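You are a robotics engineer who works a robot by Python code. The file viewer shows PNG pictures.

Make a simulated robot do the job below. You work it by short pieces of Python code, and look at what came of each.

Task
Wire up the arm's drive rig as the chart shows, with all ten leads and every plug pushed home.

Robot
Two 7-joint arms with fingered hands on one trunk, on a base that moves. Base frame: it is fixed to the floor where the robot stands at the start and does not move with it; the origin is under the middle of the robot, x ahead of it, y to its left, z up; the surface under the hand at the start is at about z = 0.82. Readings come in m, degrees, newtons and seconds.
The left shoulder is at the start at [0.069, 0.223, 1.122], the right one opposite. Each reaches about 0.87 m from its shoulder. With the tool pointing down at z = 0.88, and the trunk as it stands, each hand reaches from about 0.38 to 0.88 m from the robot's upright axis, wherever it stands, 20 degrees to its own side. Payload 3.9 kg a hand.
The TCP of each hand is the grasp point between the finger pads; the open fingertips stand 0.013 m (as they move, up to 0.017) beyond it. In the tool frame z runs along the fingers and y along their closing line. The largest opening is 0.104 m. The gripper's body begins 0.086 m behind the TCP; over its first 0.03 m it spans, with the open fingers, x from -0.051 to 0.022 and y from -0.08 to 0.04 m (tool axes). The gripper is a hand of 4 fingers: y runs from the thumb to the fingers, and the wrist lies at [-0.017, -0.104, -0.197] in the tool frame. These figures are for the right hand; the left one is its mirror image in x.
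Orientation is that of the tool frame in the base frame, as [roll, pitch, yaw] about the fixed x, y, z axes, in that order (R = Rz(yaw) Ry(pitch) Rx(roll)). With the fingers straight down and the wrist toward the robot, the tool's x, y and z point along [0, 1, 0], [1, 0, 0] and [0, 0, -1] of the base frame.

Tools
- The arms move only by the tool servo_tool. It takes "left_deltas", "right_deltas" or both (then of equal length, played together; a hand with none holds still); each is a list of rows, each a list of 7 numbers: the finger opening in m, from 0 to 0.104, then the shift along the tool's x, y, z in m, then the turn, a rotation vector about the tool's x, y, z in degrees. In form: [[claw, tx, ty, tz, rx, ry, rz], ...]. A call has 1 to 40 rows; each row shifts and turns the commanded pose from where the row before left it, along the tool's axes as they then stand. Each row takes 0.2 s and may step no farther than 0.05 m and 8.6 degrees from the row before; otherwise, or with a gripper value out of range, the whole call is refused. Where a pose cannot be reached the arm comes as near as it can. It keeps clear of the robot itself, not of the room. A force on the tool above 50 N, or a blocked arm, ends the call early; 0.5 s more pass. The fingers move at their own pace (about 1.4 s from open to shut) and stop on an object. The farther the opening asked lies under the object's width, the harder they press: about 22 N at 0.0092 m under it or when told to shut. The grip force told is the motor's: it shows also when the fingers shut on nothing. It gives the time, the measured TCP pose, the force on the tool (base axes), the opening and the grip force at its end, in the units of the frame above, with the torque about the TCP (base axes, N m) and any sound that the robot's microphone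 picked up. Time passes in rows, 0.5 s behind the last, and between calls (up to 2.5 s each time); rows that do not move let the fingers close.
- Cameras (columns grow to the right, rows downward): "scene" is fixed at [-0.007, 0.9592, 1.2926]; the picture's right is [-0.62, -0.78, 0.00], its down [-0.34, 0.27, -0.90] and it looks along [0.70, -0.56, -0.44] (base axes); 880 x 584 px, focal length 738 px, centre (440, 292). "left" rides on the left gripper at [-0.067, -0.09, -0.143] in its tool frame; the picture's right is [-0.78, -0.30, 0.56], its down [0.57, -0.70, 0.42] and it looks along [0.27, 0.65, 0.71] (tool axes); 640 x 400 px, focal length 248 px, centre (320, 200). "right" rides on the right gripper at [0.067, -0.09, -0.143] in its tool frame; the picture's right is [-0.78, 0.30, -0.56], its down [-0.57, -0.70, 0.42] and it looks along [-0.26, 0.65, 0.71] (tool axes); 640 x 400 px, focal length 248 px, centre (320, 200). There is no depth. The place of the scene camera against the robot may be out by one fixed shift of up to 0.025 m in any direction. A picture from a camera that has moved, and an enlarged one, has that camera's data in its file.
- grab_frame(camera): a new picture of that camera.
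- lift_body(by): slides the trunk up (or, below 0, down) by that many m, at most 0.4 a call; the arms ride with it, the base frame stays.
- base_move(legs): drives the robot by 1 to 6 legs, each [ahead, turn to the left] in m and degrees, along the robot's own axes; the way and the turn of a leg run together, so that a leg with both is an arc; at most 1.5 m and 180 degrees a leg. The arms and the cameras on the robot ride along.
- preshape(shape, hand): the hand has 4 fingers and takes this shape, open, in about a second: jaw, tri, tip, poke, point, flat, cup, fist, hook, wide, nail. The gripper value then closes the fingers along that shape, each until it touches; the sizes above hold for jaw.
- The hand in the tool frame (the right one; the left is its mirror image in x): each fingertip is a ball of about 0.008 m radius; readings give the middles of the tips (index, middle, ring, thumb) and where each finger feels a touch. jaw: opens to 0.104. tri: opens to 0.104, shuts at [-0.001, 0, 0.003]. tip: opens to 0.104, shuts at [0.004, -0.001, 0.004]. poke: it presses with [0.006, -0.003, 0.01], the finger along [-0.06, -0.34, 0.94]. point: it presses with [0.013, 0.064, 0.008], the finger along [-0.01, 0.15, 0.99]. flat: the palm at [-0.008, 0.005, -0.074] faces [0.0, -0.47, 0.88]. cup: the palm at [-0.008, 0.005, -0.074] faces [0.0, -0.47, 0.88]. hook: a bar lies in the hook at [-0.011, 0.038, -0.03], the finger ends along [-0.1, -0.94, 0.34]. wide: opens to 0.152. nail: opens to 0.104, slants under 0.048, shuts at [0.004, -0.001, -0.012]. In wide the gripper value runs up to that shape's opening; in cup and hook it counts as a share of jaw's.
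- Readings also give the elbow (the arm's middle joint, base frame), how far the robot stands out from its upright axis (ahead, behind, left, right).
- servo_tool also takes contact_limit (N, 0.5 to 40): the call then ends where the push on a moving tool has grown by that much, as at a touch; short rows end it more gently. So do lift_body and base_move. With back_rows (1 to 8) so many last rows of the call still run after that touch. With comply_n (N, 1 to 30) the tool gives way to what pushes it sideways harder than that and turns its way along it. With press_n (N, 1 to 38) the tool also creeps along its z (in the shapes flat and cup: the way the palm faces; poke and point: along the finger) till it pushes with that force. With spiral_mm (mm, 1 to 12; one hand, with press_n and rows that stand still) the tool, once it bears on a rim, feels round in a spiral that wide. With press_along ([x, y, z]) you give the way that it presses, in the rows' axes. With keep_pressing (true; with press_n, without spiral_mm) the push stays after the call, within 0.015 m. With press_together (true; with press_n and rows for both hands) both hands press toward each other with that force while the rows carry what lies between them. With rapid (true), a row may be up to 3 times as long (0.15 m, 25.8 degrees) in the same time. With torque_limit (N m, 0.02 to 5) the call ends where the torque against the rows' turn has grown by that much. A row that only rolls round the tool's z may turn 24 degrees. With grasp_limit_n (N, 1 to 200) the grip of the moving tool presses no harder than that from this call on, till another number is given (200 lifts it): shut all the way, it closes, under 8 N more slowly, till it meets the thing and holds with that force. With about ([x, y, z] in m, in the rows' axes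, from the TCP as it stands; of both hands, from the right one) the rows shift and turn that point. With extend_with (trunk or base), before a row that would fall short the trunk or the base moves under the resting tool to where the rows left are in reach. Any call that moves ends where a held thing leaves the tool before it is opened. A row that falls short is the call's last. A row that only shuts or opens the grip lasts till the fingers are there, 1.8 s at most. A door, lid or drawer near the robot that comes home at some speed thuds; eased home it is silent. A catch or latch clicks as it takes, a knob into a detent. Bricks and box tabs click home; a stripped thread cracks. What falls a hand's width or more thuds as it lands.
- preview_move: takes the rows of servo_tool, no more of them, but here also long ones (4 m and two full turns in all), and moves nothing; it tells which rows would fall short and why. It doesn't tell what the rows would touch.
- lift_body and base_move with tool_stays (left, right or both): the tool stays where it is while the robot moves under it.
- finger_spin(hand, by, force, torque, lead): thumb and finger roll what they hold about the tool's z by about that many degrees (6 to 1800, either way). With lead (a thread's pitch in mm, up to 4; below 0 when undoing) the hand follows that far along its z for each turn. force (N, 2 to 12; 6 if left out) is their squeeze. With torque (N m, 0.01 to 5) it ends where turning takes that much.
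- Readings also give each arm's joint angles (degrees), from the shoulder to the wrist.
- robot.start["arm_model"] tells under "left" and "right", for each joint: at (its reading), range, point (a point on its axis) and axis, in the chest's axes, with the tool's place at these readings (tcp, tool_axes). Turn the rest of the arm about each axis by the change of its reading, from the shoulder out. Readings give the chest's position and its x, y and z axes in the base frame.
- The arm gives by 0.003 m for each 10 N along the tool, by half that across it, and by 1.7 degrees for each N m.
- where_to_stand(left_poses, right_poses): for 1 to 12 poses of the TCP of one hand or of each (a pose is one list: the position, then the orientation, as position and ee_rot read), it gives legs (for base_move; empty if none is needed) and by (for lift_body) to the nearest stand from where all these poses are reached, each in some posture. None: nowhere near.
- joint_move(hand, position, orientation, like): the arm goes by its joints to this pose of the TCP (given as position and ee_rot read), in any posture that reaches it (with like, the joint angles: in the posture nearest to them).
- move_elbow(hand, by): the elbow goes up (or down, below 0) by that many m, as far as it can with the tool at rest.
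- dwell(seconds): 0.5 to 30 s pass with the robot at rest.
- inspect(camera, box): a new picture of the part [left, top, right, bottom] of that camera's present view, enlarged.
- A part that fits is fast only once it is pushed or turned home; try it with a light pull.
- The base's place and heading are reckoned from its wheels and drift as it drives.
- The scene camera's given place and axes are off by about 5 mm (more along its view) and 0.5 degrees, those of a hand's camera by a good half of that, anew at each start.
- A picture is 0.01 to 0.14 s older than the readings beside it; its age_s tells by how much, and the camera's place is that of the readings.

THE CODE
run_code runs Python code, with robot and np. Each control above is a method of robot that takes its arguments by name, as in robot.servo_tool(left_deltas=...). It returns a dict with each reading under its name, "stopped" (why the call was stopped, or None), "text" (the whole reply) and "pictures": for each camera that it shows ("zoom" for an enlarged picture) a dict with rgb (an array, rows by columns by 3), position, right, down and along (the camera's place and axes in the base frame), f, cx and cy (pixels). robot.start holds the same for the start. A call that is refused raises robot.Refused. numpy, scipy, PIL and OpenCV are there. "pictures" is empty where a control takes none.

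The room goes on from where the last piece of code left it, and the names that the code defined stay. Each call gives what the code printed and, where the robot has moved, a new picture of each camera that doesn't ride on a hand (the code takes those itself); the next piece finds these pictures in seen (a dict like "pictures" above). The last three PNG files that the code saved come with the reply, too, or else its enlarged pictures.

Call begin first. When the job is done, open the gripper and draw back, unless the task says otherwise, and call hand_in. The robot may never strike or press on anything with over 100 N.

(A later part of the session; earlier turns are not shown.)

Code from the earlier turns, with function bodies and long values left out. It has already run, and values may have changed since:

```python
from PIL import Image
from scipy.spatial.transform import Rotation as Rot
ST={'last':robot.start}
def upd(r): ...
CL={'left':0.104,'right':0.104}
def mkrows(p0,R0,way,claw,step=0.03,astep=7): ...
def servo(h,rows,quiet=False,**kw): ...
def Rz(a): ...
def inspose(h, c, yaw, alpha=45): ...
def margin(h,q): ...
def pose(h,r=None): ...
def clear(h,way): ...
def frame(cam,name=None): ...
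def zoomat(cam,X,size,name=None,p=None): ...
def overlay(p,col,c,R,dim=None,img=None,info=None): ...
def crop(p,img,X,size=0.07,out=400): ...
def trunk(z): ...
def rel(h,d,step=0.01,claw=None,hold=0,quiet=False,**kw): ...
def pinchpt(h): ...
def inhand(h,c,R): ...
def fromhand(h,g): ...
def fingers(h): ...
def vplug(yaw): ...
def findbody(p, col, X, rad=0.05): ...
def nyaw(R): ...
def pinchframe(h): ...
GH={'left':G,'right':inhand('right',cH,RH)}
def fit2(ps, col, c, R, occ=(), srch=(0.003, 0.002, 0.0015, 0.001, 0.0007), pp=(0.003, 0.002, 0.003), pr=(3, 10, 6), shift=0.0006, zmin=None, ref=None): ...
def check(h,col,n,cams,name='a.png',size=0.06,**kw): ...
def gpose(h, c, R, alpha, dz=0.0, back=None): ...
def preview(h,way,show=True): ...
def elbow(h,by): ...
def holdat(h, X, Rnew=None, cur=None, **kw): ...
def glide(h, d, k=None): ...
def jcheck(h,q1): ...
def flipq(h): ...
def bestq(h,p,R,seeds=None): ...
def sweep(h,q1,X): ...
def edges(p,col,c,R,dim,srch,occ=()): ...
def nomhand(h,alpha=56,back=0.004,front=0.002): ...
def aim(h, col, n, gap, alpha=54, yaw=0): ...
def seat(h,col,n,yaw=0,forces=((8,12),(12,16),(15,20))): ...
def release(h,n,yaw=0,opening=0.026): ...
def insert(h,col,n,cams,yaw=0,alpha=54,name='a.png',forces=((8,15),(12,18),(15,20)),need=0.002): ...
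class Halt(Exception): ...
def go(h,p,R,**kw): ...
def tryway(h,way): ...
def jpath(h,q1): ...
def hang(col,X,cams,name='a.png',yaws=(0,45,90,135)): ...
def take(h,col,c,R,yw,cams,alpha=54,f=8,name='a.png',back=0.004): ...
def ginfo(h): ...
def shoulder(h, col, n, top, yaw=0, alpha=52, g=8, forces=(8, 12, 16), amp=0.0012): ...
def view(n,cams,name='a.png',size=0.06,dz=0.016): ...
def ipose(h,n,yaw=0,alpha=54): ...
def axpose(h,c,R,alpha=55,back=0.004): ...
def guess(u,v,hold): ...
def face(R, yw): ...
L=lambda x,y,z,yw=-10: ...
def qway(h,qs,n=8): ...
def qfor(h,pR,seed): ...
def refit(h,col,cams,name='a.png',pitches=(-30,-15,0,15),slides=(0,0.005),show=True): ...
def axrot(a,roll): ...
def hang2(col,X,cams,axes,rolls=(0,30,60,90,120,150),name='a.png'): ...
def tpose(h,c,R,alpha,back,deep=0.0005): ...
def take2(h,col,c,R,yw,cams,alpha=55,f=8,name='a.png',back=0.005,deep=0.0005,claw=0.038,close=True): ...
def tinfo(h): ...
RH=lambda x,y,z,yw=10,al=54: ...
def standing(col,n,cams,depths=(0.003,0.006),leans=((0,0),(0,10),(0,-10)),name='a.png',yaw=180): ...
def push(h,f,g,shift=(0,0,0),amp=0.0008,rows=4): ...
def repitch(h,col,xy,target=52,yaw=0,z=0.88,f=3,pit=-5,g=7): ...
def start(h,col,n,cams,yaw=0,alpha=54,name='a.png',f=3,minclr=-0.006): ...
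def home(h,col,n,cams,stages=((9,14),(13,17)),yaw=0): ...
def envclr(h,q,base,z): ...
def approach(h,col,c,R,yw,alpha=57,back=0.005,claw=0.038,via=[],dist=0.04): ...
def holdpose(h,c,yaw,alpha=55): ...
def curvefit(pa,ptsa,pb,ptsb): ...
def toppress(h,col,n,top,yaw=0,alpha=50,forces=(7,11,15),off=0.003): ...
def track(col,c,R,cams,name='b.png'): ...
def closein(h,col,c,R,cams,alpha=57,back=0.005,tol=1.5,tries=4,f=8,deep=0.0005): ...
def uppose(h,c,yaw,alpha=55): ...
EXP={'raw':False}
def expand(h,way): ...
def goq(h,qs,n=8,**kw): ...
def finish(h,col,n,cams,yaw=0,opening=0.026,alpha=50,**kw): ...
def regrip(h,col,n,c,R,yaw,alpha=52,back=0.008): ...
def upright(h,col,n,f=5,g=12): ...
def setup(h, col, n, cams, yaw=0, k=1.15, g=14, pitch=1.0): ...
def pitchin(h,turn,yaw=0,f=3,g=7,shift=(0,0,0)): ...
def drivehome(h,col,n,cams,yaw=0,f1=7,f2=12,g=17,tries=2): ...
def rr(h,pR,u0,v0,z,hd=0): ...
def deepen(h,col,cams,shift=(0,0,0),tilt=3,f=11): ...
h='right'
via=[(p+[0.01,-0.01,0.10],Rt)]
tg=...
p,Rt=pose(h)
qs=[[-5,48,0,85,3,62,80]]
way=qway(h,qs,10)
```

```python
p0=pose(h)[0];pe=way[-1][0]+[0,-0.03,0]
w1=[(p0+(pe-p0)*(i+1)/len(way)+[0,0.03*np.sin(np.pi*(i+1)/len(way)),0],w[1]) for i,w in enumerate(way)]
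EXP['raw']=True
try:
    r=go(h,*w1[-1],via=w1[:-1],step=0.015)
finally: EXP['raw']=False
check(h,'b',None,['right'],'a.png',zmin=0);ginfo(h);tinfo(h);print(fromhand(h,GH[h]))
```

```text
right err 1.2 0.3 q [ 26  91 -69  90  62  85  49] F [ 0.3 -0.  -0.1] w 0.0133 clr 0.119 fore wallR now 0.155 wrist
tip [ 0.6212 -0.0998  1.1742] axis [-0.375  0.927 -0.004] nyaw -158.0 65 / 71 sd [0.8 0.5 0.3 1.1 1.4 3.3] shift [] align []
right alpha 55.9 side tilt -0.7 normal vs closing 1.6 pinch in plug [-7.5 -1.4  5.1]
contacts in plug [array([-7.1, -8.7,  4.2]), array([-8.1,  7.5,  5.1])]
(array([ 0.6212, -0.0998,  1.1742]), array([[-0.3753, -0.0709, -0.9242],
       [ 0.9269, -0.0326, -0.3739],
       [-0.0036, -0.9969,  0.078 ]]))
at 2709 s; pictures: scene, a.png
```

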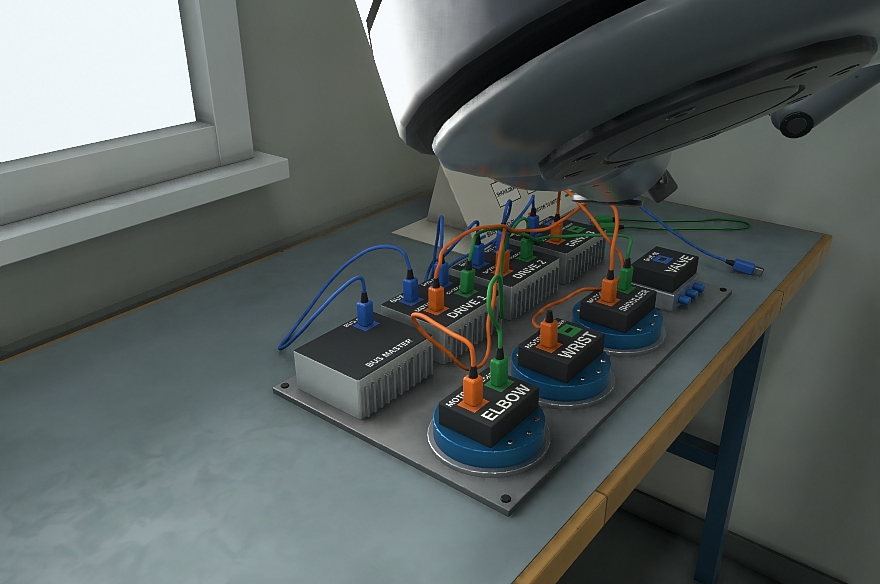

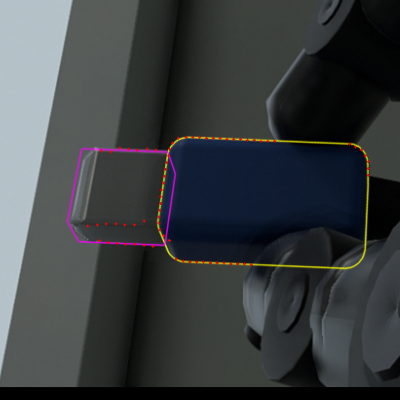

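```python
r=elbow(h,-0.15)
trunk(1.45)
r=go(h,*holdpose(h,[.60,-.11,1.50],50),step=0.01)
r=go(h,*holdpose(h,[.66,.10,1.58],40),step=0.008)
r=go('left',*L(.56,.22,1.14,-25),step=0.02,claw=0.038)
print(ST['last']['right_grip_width'],ST['last']['right_grasp_force'])
p=frame('left');Image.fromarray(p['rgb']).resize((960,600)).save('b.png')
```

```text
elbow [ 0.168  -0.1696  1.1472] [-5 60 -9 82 19 67 73] None
chest [0.0938 0.3033 1.449 ] None
right err 2.5 0.2 q [-16  65  16 104  24  46  78] F [ 0.4  0.1 -0.3] w 0.0146 clr 0.158 wrist wallR now 0.168 wrist
right err 2.4 0.2 q [ 14  38   0 127  13  -7  57] F [-0.2 -0.1 -0.6] w 0.0135 clr 0.187 elbow wallR now 0.306 elbow
left err 0.5 0.4 q [ 39  51 -79 116 -30 -15  28] F [ 0.5 -0.2 -0.1] w 0.0353 clr 0.221 fore plugs now 0.228 thumb
0.0135 5.5
at 2730 s; pictures: scene, b.png
```

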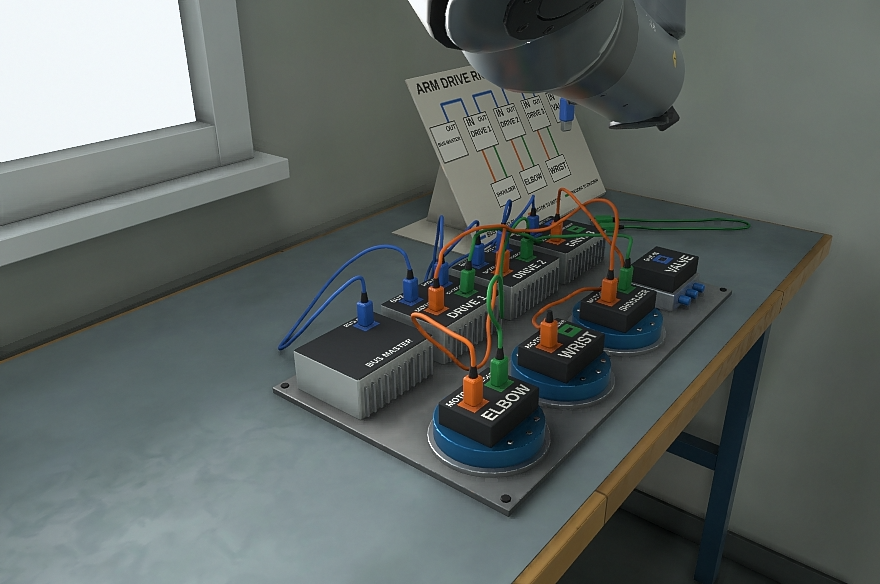

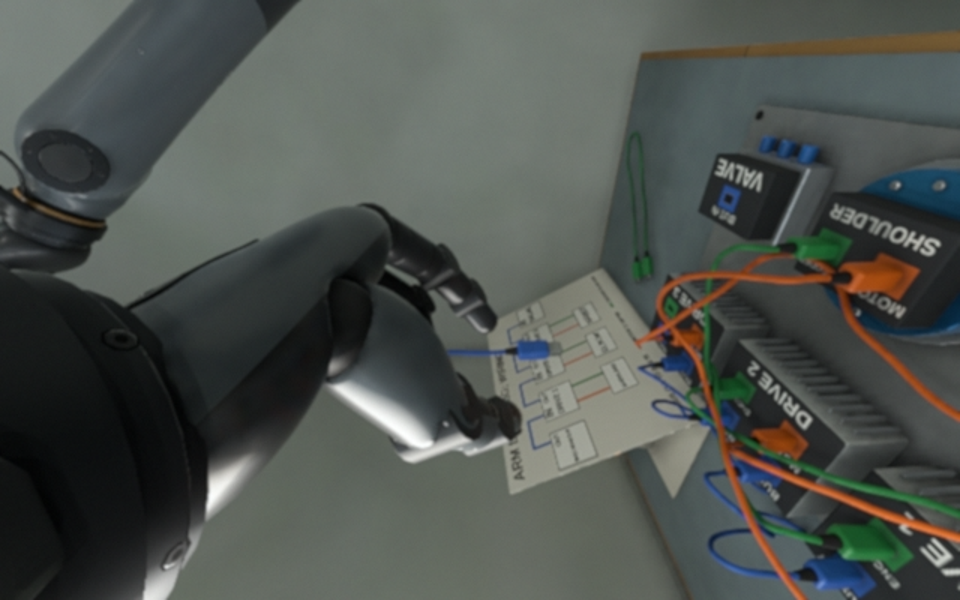

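```python
r=elbow('left',-0.15)
upd(robot.dwell(seconds=14))
out=hang('b',[0.665,0.07,1.085],['left','scene'])
```

```text
elbow [0.1697 0.574  1.1642] [ -4  13 -40 125  33 -46 -79] None
tri [0.6642 0.0865 1.0848] [0.0031 0.0031]
[(28, 134, 157, 99), (29, 131, 157, 92), (129, 88, 115, 50), (156, 32, 53, 8)]
hang [0.6673 0.0806 1.0873] [-0.08  0.04 -1.  ] nyaw 28
at 2747 s; pictures: scene, a.png
```

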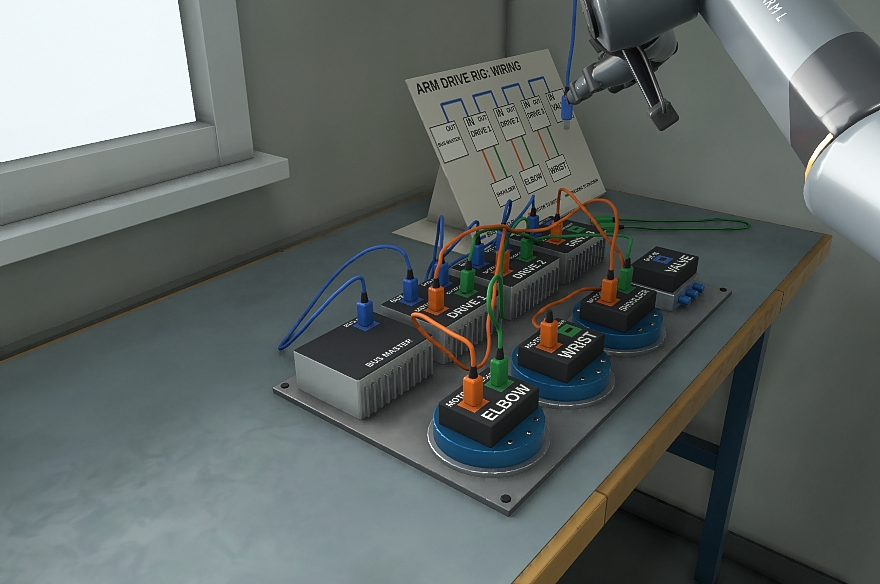

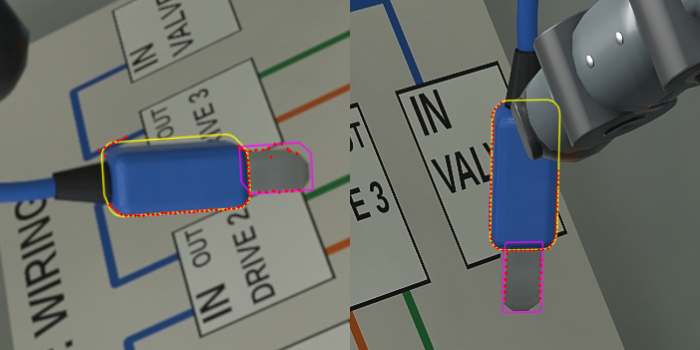

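```python
r=go('left',*L(.55,.30,1.12,-10),step=0.02)
tg=holdpose('right',[.69,.22,1.58],8)
way=expand('right',[tg]);print(preview('right',way,show=False)['text'][:200],clear('right',way))
r=go('right',*tg,step=0.006)
upd(robot.dwell(seconds=14))
out=hang('b',[0.68,0.20,1.085],['left','scene'])
```

```text
left err 1.4 0.5 q [-19  13 -36 131  22 -40 -78] F [ 0.1 -0.3 -0.2] w 0.0353 clr 0.211 thumb plugs now 0.21 thumb
every row is in reach
right fingertips at the last pose, as now bent (base frame): [[0.616, 0.379, 1.594], [0.565, 0.343, 1.576], [0.566, 0.324, 1.567], [0.615, 0.378, 1.566]] ((np.float64(0.071), 'fore', 'other fore', 3, 4), (array([ 20.8845, -22.    , -13.5162, 115.5627, -64.6407, -16.4848,  54.4436]), np.float64(0.00014001066148862712)))
right err 0.9 0.3 q [ 25  -4 -18 116 -67 -28  71] F [-0.4 -0.2 -0. ] w 0.0123 clr 0.071 fore other fore now 0.279 elbow
tri [0.6783 0.2006 1.0854] [0.0002 0.0002]
[(155, 154, 193, 112), (79, 171, 200, 136), (79, 172, 200, 138), (142, 103, 190, 16)]
hang [0.6765 0.205  1.0866] [-0.02  0.02 -1.  ] nyaw 79
at 2768 s; pictures: scene, a.png
```

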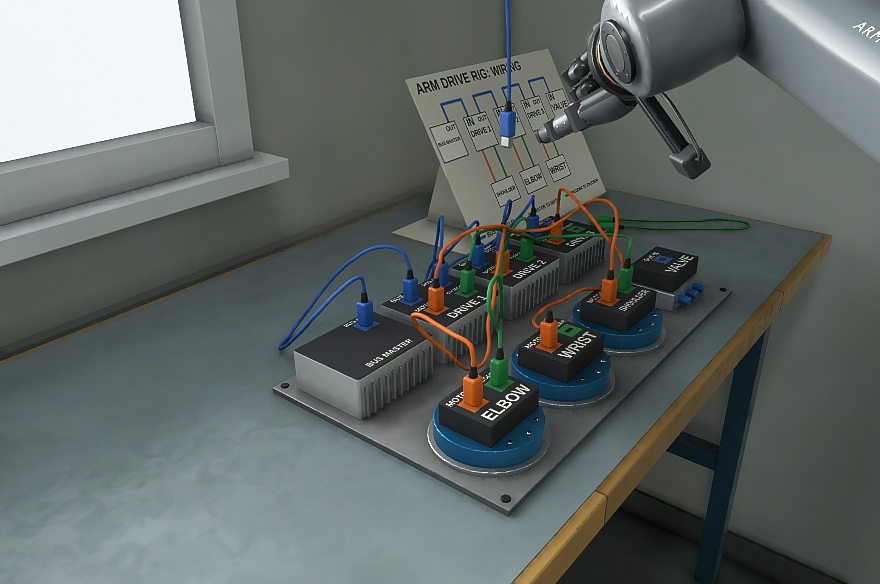

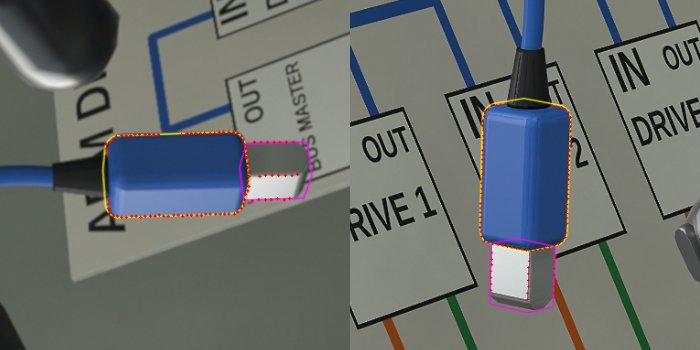

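```python
for k in range(2):
    upd(robot.dwell(seconds=4))
    out=hang('b',[0.677,0.205,1.086],['left','scene'],name=['a.png','b.png'][k],yaws=(30,60,90,120,170))
check('right','b',None,['right'],'c.png',zmin=0);ginfo('right')
```

```text
tri [0.6757 0.2068 1.0857] [0.0002 0.0002]
[(148, 145, 194, 94), (66, 176, 204, 145), (66, 176, 204, 145), (66, 177, 204, 147), (148, 144, 194, 92)]
hang [0.6764 0.2073 1.0867] [-0.03  0.04 -1.  ] nyaw 66
tri [0.6765 0.2093 1.0864] [0. 0.]
[(15, 68, 111, 23), (56, 164, 200, 125), (56, 161, 201, 118), (118, 93, 139, 46), (130, 96, 129, 62)]
hang [0.6775 0.2088 1.0868] [-0.01  0.03 -1.  ] nyaw 56
tip [0.697  0.2256 1.5793] axis [ 0.393  0.919 -0.036] nyaw 156.7 72 / 75 sd [0.9 0.3 0.4 1.  1.4 2.7] shift [] align []
right alpha 58.9 side tilt -2.0 normal vs closing 2.1 pinch in plug [-8.3 -0.2  5.1]
at 2776 s; pictures: scene, a.png, b.png, c.png
```

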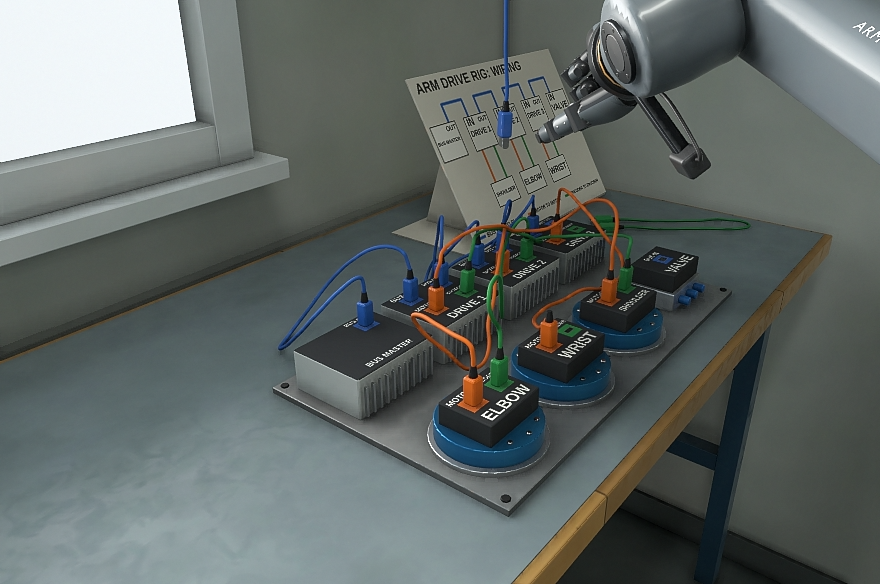

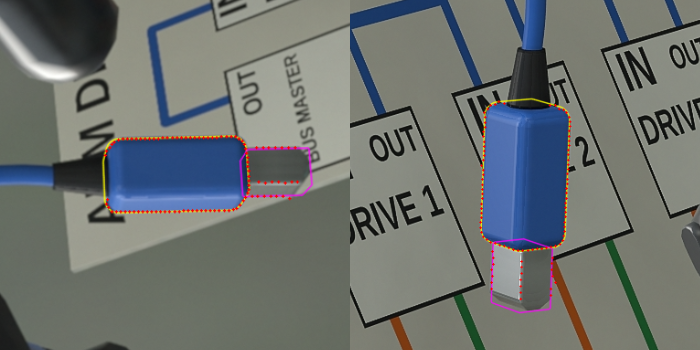

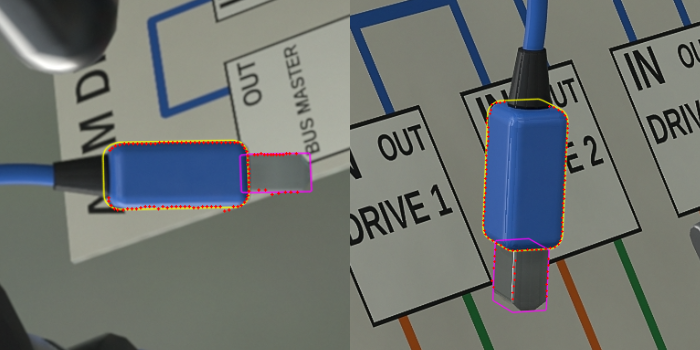

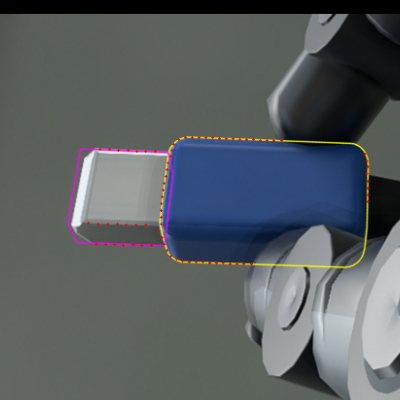

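```python
for k in range(2):
    upd(robot.dwell(seconds=[20,8][k]))
    out=hang('b',[0.677,0.208,1.086],['left','scene'],name=['a.png','b.png'][k],yaws=(0,25,50,90,150))
```

```text
tri [0.6857 0.2116 1.0858] [0.0001 0.0001]
[(155, 163, 203, 120), (155, 162, 203, 118), (38, 85, 150, 18), (77, 143, 191, 94), (156, 159, 202, 113)]
hang [0.6867 0.2114 1.0867] [ 0.02  0.01 -1.  ] nyaw 155
tri [0.6887 0.2094 1.0865] [0. 0.]
[(21, 120, 186, 52), (21, 120, 185, 53), (46, 115, 183, 44), (125, 154, 202, 104), (158, 110, 149, 69)]
hang [0.6903 0.208  1.0867] [-0.    0.01 -1.  ] nyaw 125
at 2804 s; pictures: scene, a.png, b.png
```

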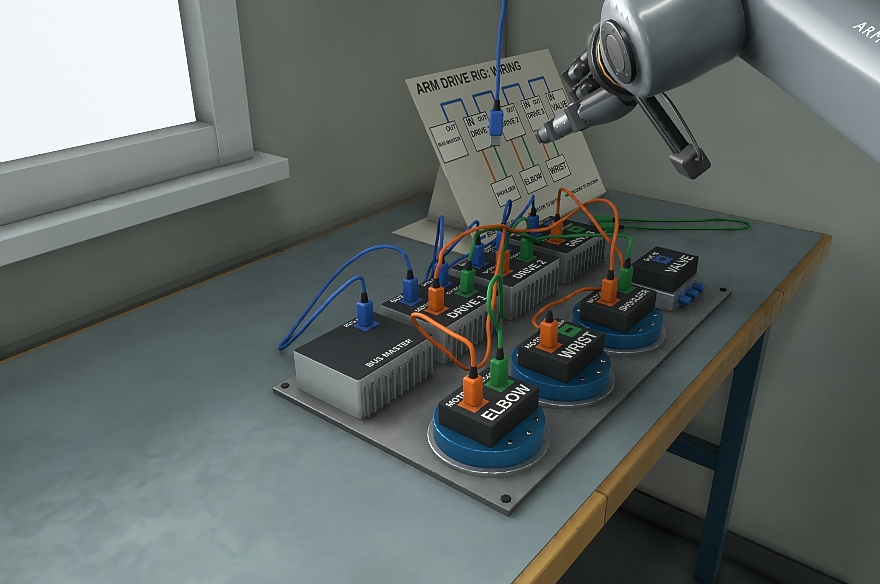

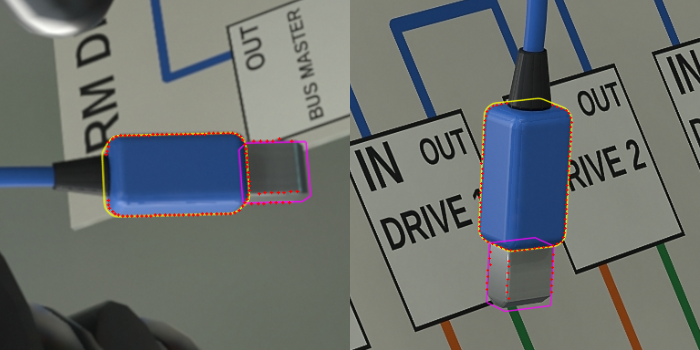

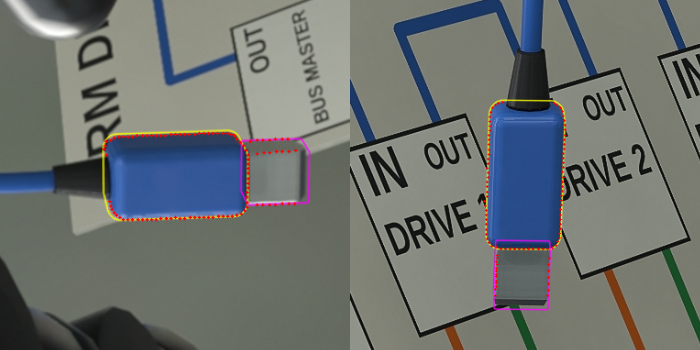

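```python
c,R=out;h='left'
def wrap(a): return (a+90)%180-90
r=go(h,*L(c[0]-0.06,c[1]+0.012,c[2]+0.005,0),step=0.015,show=False)
hist=[]
for k in range(30):
    c,R=hang('b',c,['left','scene'],yaws=[nyaw(R)+180-(25 if k==0 else 8)]) if False else track('b',c,Rz(-18 if k==0 else -6)@R,['left','scene'])[:2]
    a=wrap(nyaw(R));hist.append((ST['last']['t'],round(a)))
    if 0<a<22: break
    upd(robot.dwell(seconds=1.5))
print(hist)
```

```text
plug [0.6932 0.2    1.0873] [ 0.   -0.04 -1.  ] 80 144 / 198
plug [0.6932 0.1944 1.0838] [ 0.06  0.02 -1.  ] 71 62 / 82
plug [0.6845 0.2007 1.0856] [ 0.05 -0.01 -1.  ] 66 100 / 119
plug [0.6888 0.2059 1.0869] [ 0.01 -0.03 -1.  ] 68 80 / 125
plug [0.6898 0.2057 1.0868] [ 0.04 -0.01 -1.  ] 74 94 / 116
plug [0.6887 0.2074 1.0871] [-0.01  0.07 -1.  ] 67 121 / 161
plug [0.6896 0.2065 1.0868] [-0.04  0.12 -0.99] 61 119 / 167
plug [0.6903 0.2059 1.0868] [-0.05  0.11 -0.99] 57 118 / 173
plug [0.691  0.2053 1.0868] [-0.06  0.11 -0.99] 52 125 / 173
plug [0.6916 0.2044 1.0869] [-0.02  0.07 -1.  ] 47 135 / 168
plug [0.6926 0.2035 1.0868] [-0.03  0.08 -1.  ] 47 124 / 162
plug [0.6933 0.1992 1.0866] [-0.01 -0.02 -1.  ] 59 120 / 160
plug [0.6938 0.1912 1.0845] [ 0.03  0.01 -1.  ] 51 57 / 77
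plug [0.6821 0.1951 1.0861] [-0.05  0.03 -1.  ] 31 107 / 129
plug [0.6797 0.1965 1.0864] [-0.04  0.04 -1.  ] 20 151 / 198
[(2807.0, 80), (2811.3, 71), (2812.8, 66), (2817.0, 68), (2818.5, 74), (2820.0, 67), (2821.5, 61), (2823.0, 57), (2824.5, 52), (2826.0, 47), (2827.5, 47), (2829.0, 59), (2833.2, 51), (2834.7, 31), (2836.2, 20)]
at 2836 s; pictures: scene, b.png
```

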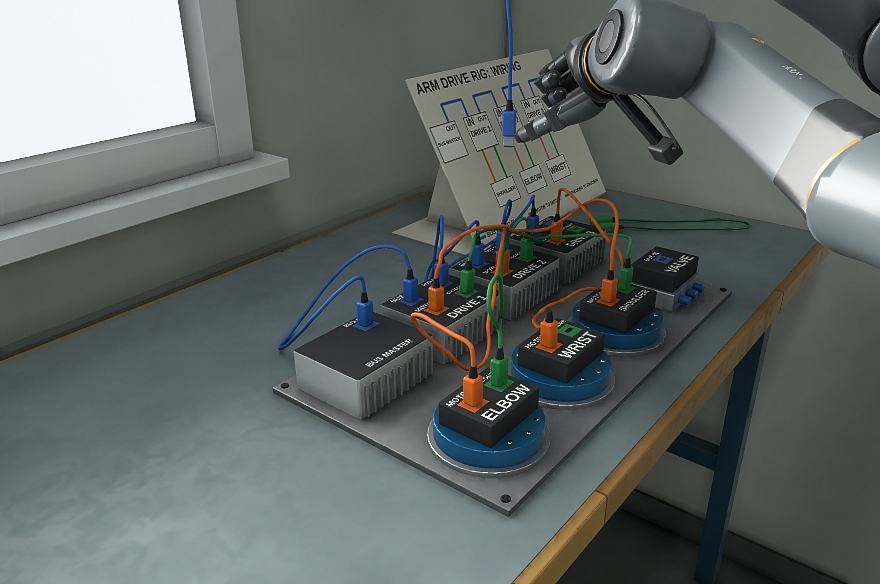

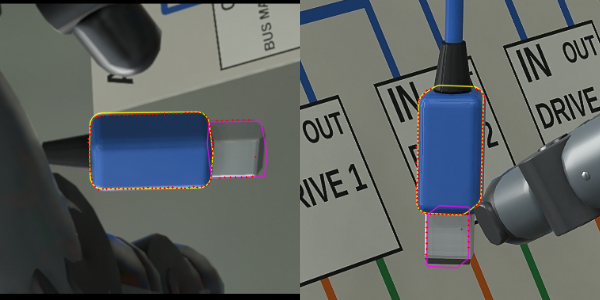

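```python
for k in range(3):
    upd(robot.dwell(seconds=3))
    out=hang('b',[0.682,0.20,1.086],['left','scene'],name=['a.png','b.png','c.png'][k],yaws=(0,30,60,90,120,150));print(ST['last']['t'])
```

```text
tri [0.6778 0.1988 1.086 ] [0.0005 0.0005]
[(2, 147, 196, 94), (2, 148, 196, 96), (59, 113, 160, 65), (108, 168, 210, 122), (108, 166, 211, 117), (137, 176, 192, 159)]
hang [0.6782 0.1985 1.0864] [-0.05  0.04 -1.  ] nyaw 137
2839.2
tri [0.6799 0.1966 1.0852] [0.0008 0.0008]
[(173, 163, 197, 126), (173, 163, 197, 126), (74, 125, 159, 86), (95, 193, 210, 172), (95, 194, 210, 174), (144, 157, 192, 121)]
hang [0.6784 0.2    1.0865] [-0.03  0.03 -1.  ] nyaw 95
2842.2
tri [0.6781 0.2022 1.0861] [0.001 0.001]
[(9, 107, 138, 74), (9, 107, 138, 74), (58, 161, 181, 136), (114, 113, 160, 60), (114, 112, 160, 58), (134, 120, 154, 81)]
hang [0.6798 0.2025 1.0869] [-0.02  0.05 -1.  ] nyaw 58
2845.2
at 2846 s; pictures: scene, a.png, b.png, c.png
```

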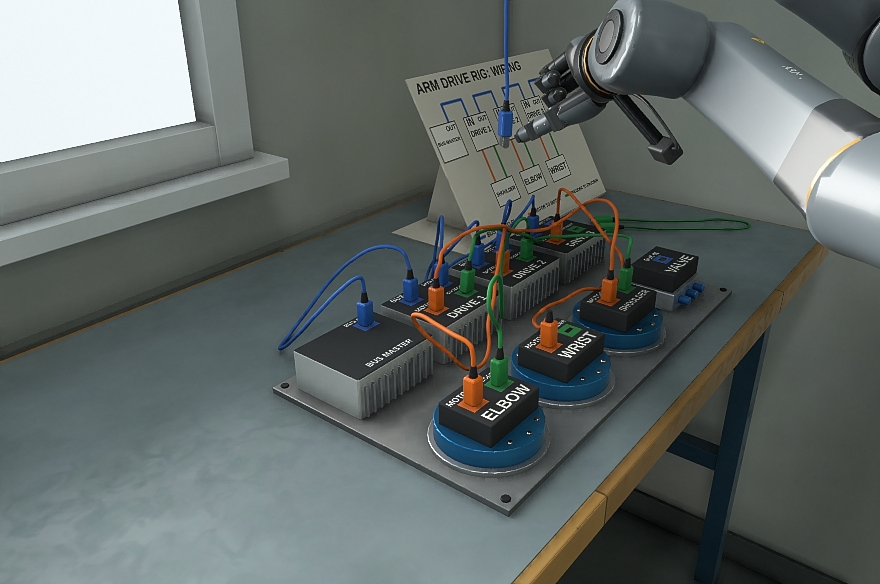

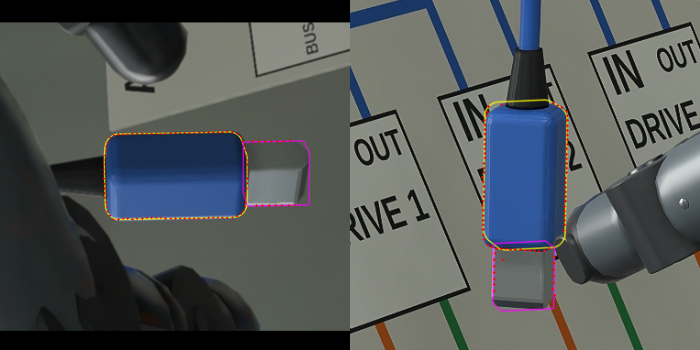

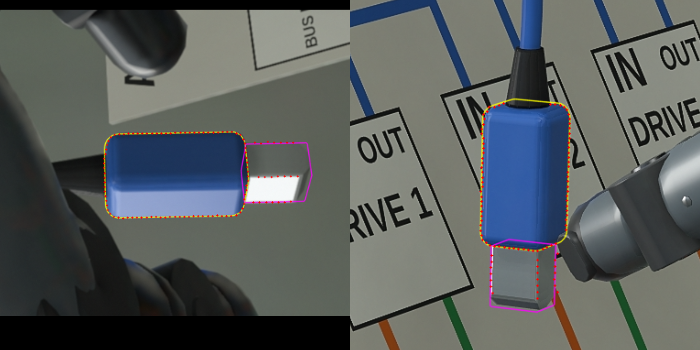

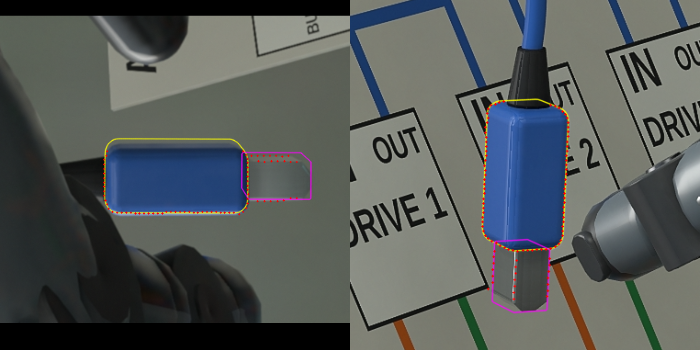

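```python
import io,contextlib
def qhang(col,X,cams,name='a.png',yaws=(0,30,60,90,120,150)):
    with contextlib.redirect_stdout(io.StringIO()): return hang(col,X,cams,name,yaws)
check('right','b',None,['right'],'c.png',zmin=0);ginfo('right')
c=out[0]
for k in range(10):
    upd(robot.dwell(seconds=3))
    c,R=qhang('b',c,['left','scene']);print(ST['last']['t'],c,round(nyaw(R))%180)
```

```text
tip [0.6974 0.2255 1.5797] axis [ 0.387  0.922 -0.018] nyaw 157.2 74 / 77 sd [0.8 0.3 0.3 1.  1.3 2.5] shift [] align []
right alpha 59.3 side tilt -1.0 normal vs closing 2.5 pinch in plug [-8.6 -0.2  5.4]
2851.7 [0.6936 0.2026 1.0872] 103
2857.8 [0.681  0.1944 1.0865] 145
2860.8 [0.6786 0.2024 1.087 ] 70
2866.2 [0.6863 0.2083 1.0871] 2
2869.2 [0.6933 0.2044 1.0867] 112
2875.0 [0.6868 0.1921 1.0869] 5
2878.0 [0.6841 0.1925 1.087 ] 143
2881.0 [0.6828 0.1928 1.087 ] 155
2884.0 [0.6814 0.1934 1.0869] 150
2887.0 [0.6802 0.1941 1.0869] 111
at 2887 s; pictures: scene, c.png, a.png
```

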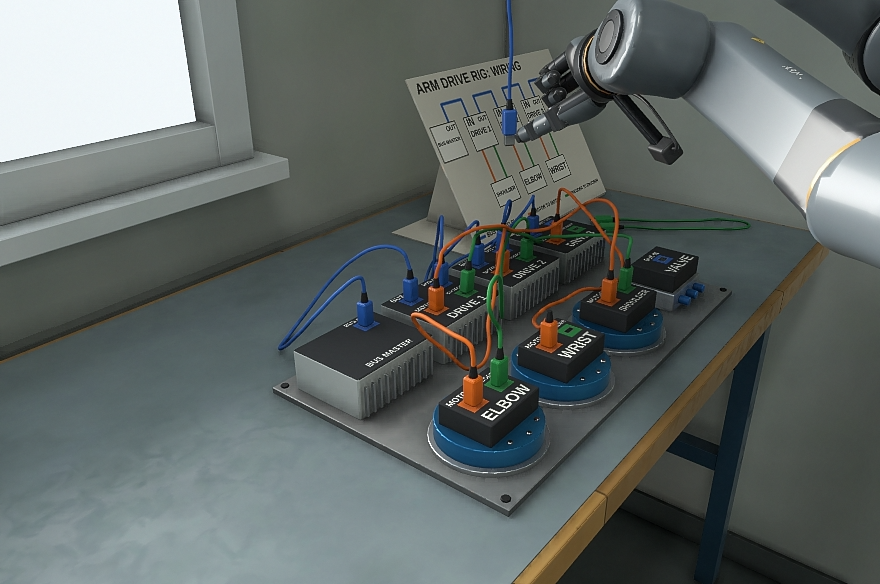

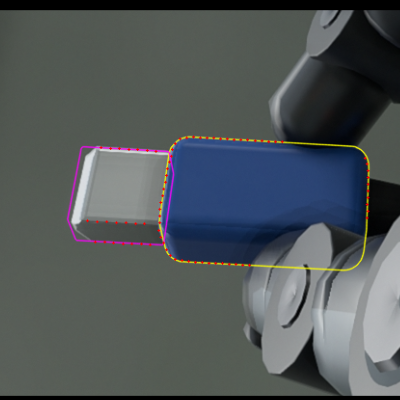

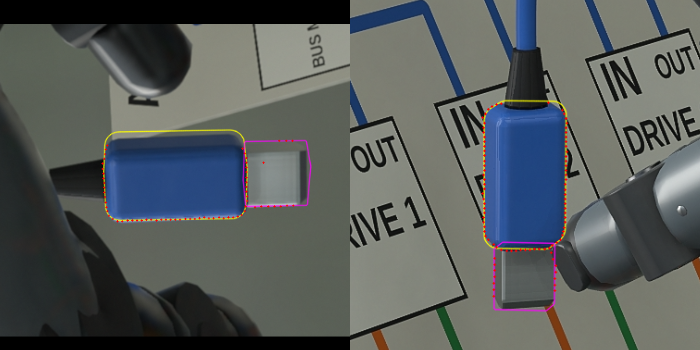

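```python
def spinfit(col,c,R,cams,offs=(0,-12,-25,-45,10),name='b.png'):
    ps=[zoomat(k,c,147 if k=='scene' else 120) for k in cams];occ=fingers('left')+fingers('right');out=[]
    U=[findbody(p,col,c,0.05) for p in ps]
    for a in offs:
        c1,R1,info=fit2(ps,col,c,vplug(nyaw(R)+a),occ,(0.003,0.002,0.0015,0.001,0.0007),(0.004,0.004,0.002),(12,4,4),0.0005,0)
        out.append((info['n']*2-info['of']-4*np.sum((info['sh']*1000)**2),c1,R1,info))
    _,c,R,info=max(out,key=lambda o:o[0])
    Image.fromarray(np.hstack([crop(p,overlay(p,col,c,R,info=info),c,0.075,300) for p in info['ps']])).save(name);return c,R,info
R=vplug(141+180);h='left';hy=-5
def at(c,hy): return tpose(h,c,vplug(hy+180),58,0.005,0.0003)
print(nyaw(vplug(175)),at(c,hy)[0]-c)
p,Rt=at(c,hy)
go(h,p-Rz(hy)@[0.02,0,0],Rt,claw=0.046,step=0.015,show=False)
for k in range(6):
    c,R,info=spinfit('b',c,R,['left','scene']);print(ST['last']['t'],c,round(wrap(nyaw(R))),info['n'],info['of'])
    upd(robot.dwell(seconds=1.0))
```

```text
175.0 [-0.0003 -0.      0.0101]
2888.8 [0.6796 0.1987 1.0857] 74 110 130
2892.2 [0.6784 0.1998 1.0848] 56 28 41
2896.1 [0.6844 0.1952 1.0861] -7 130 153
2897.2 [0.686  0.1939 1.0861] -48 129 158
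2898.2 [0.6862 0.1936 1.086 ] -67 129 154
2899.2 [0.6851 0.1939 1.0861] -79 127 147
at 2900 s; pictures: scene, b.png
```

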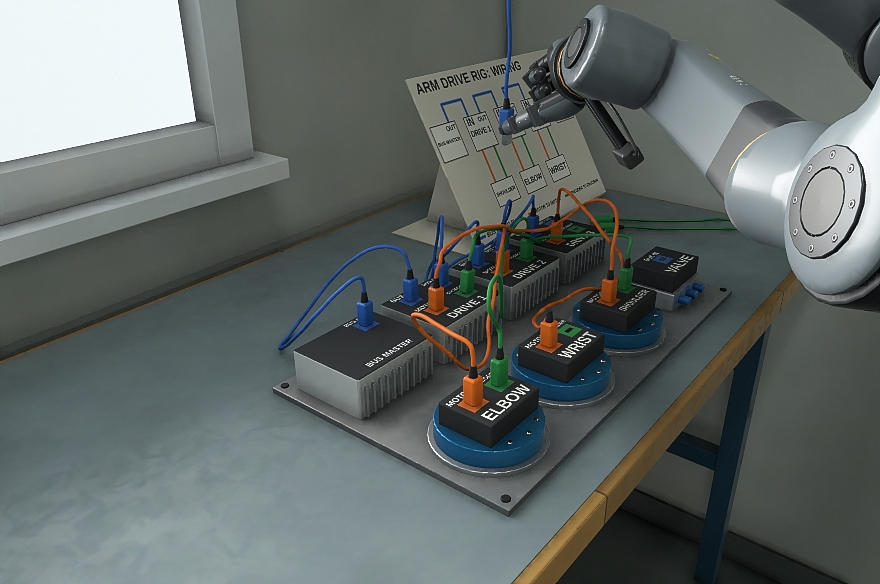

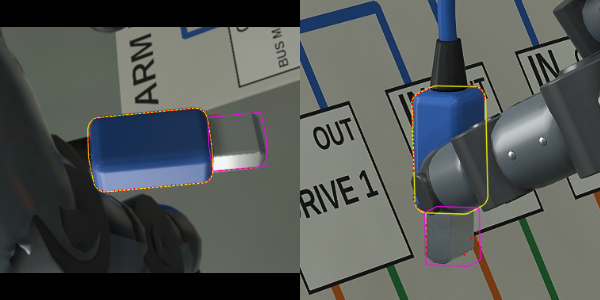

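```python
c,R,info=spinfit('b',c,vplug(180),['left','scene'],offs=(0,-12,12));print(ST['last']['t'],c,round(wrap(nyaw(R))),info['n'],info['of'])
p,Rt=at(c,hy);r=servo(h,mkrows(*pose(h),[(p,Rt)],0.036,0.008),quiet=True)
c,R,info=spinfit('b',c,R,['left','scene'],offs=(0,-12,12),name='a.png');print(ST['last']['t'],c,round(wrap(nyaw(R))),info['n'],info['of'])
e=R.T@(at(c,hy)[0]-pose(h)[0])*1000;print(e.round(1))
```

```text
2900.2 [0.685  0.1936 1.0861] -1 153 162
2901.3 [0.6842 0.1943 1.0865] -17 136 163
[-1.9 -0.7  2. ]
at 2902 s; pictures: scene, b.png, a.png
```

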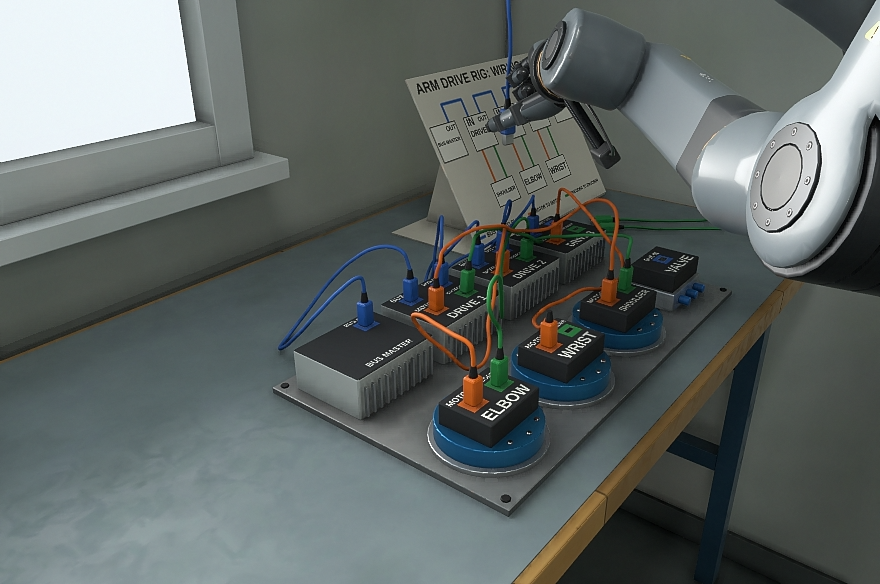

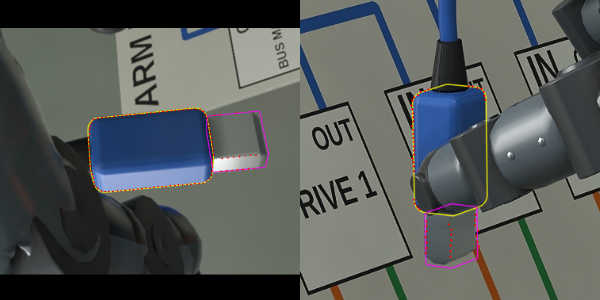

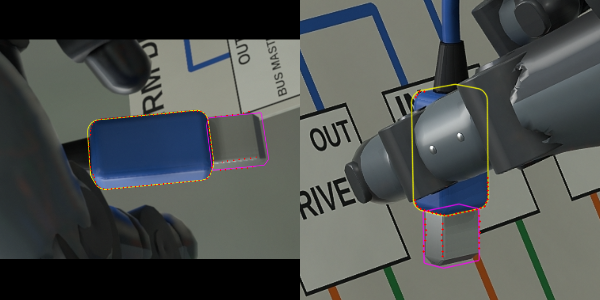

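```python
cp=c+[-0.0012,0.0008,0];p,Rt=at(cp,-20)
rows=mkrows(*pose(h),[(p,Rt)],0.026,0.008)+[[0,0,0,0,0,0,0]]*3
r=servo(h,rows,grasp_limit_n=9)
GH[h]=inhand(h,cp,vplug(160))
c,R=refit(h,'b',['left','scene'],pitches=(-8,0,8),slides=(0,));tinfo(h)
```

```text
left p [0.682  0.1957 1.0967] F [ 0.4  0.1 -0. ] w 0.011 g 9.9 i--t stop  {}
[105, 105, 105]
left alpha 61.8 side tilt -5.6 normal vs closing -11.5 pinch in plug [-6.4  1.2 -3.6]
contacts in plug [array([-7.5,  7.5, -6.3]), array([-6. , -7. , -0.3])]
at 2906 s; pictures: scene, a.png
```

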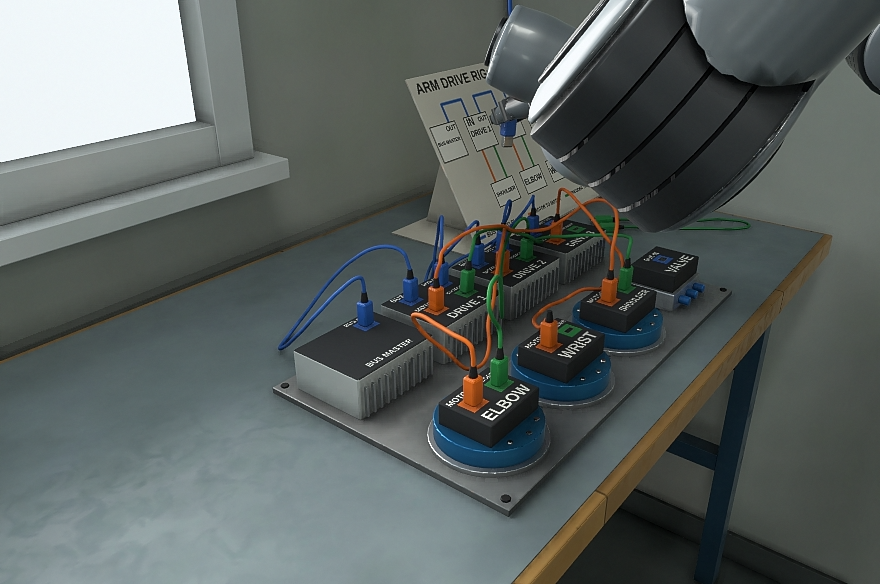

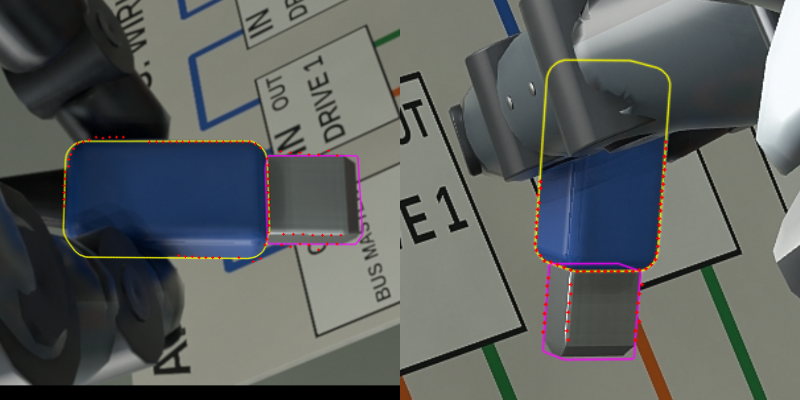

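```python
i,t=pinchpt(h);pin=(i+t)/2
r=go(h,*inspose(h,pin+[0,0,0.004],15,58),step=0.008)
c,R=refit(h,'b',['left','scene'],pitches=(-8,0,8),slides=(0,));tinfo(h)
```

```text
left err 1.7 0.4 q [ 28  14 -65  84 -44 -45  27] F [0.1 0.1 0.1] w 0.0109 clr 0.037 fore other elbow now 0.176 cam
[109, 109, 109]
left alpha 61.3 side tilt -5.7 normal vs closing -9.1 pinch in plug [-6.8  1.8 -4.9]
contacts in plug [array([-7.7,  8.2, -8.4]), array([-6.5, -7.5, -3.6])]
at 2909 s; pictures: scene, a.png
```

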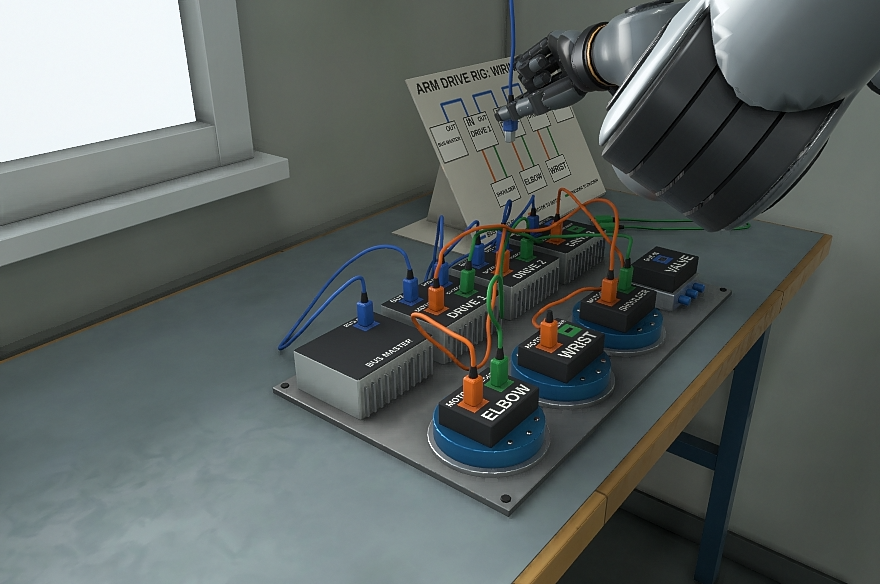

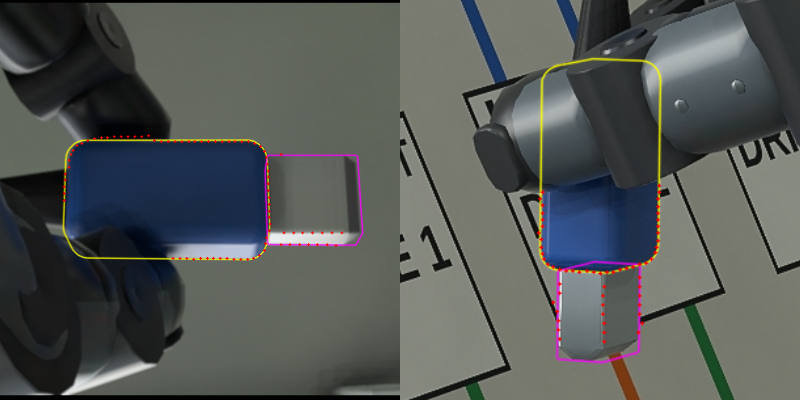

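```python
def retake(h,col,c,R,cams,tries=4,alpha=58,f=9,lim=(-35,22)):
    for k in range(tries):
        c0,a0,t0=c,wrap(nyaw(R)),ST['last']['t']
        c,R,info=spinfit(col,c,R,cams,offs=(0,-12,12));a=wrap(nyaw(R))
        hy=np.clip(a-4,*lim);p,Rt=tpose(h,c,vplug(hy+180),alpha,0.005,0.0)
        pc,Rc=pose(h);o,P=pinchframe(h);pin=pc+Rc@o;e=Rz(-hy)@(c+[0,0,0.005]-pin)*1000;da=np.degrees(Rot.from_matrix(Rt@Rc.T).magnitude())
        print(ST['last']['t'],c,round(a),info['n'],info['of'],'off',e.round(1),'da',round(da))
        if abs(e[0])<1.3 and abs(e[1])<3.5 and abs(e[2])<2.5 and da<13 and info['n']>0.72*info['of']:
            r=servo(h,[[0,0,0,0,0,0,0]]*3,grasp_limit_n=f);GH[h]=inhand(h,c-Rz(hy)@[0,e[1]/1000,0],R)
            c,R=refit(h,col,cams,pitches=(-6,0,6),slides=(0,));tinfo(h);return True
        servo(h,mkrows(pc,Rc,[(p,Rt)],CL[h],0.008)+[[CL[h],0,0,0,0,0,0]],quiet=True)
    return c,R
r=rel(h,[0,0,-0.003],step=0.002,quiet=True)
c,R=fromhand(h,GH[h])
r=rel(h,Rz(15)@[-0.004,0,0],step=0.004,claw=0.034,hold=3,quiet=True)
out=retake(h,'b',c,R,['left','scene'])
```

```text
2910.7 [0.6872 0.1964 1.0871] 4 91 124 off [ 6.3  0.4 -1.7] da 15
2914.7 [0.6881 0.1999 1.0835] 30 59 91 off [ 4.2  2.5 -4.7] da 22
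2919.1 [0.6865 0.1972 1.0867] 0 125 147 off [-2.4 -3.3  4.6] da 27
2922.9 [0.6826 0.1964 1.0853] -25 93 130 off [-2.3 -1.  -1.9] da 24
at 2926 s; pictures: scene, b.png
```

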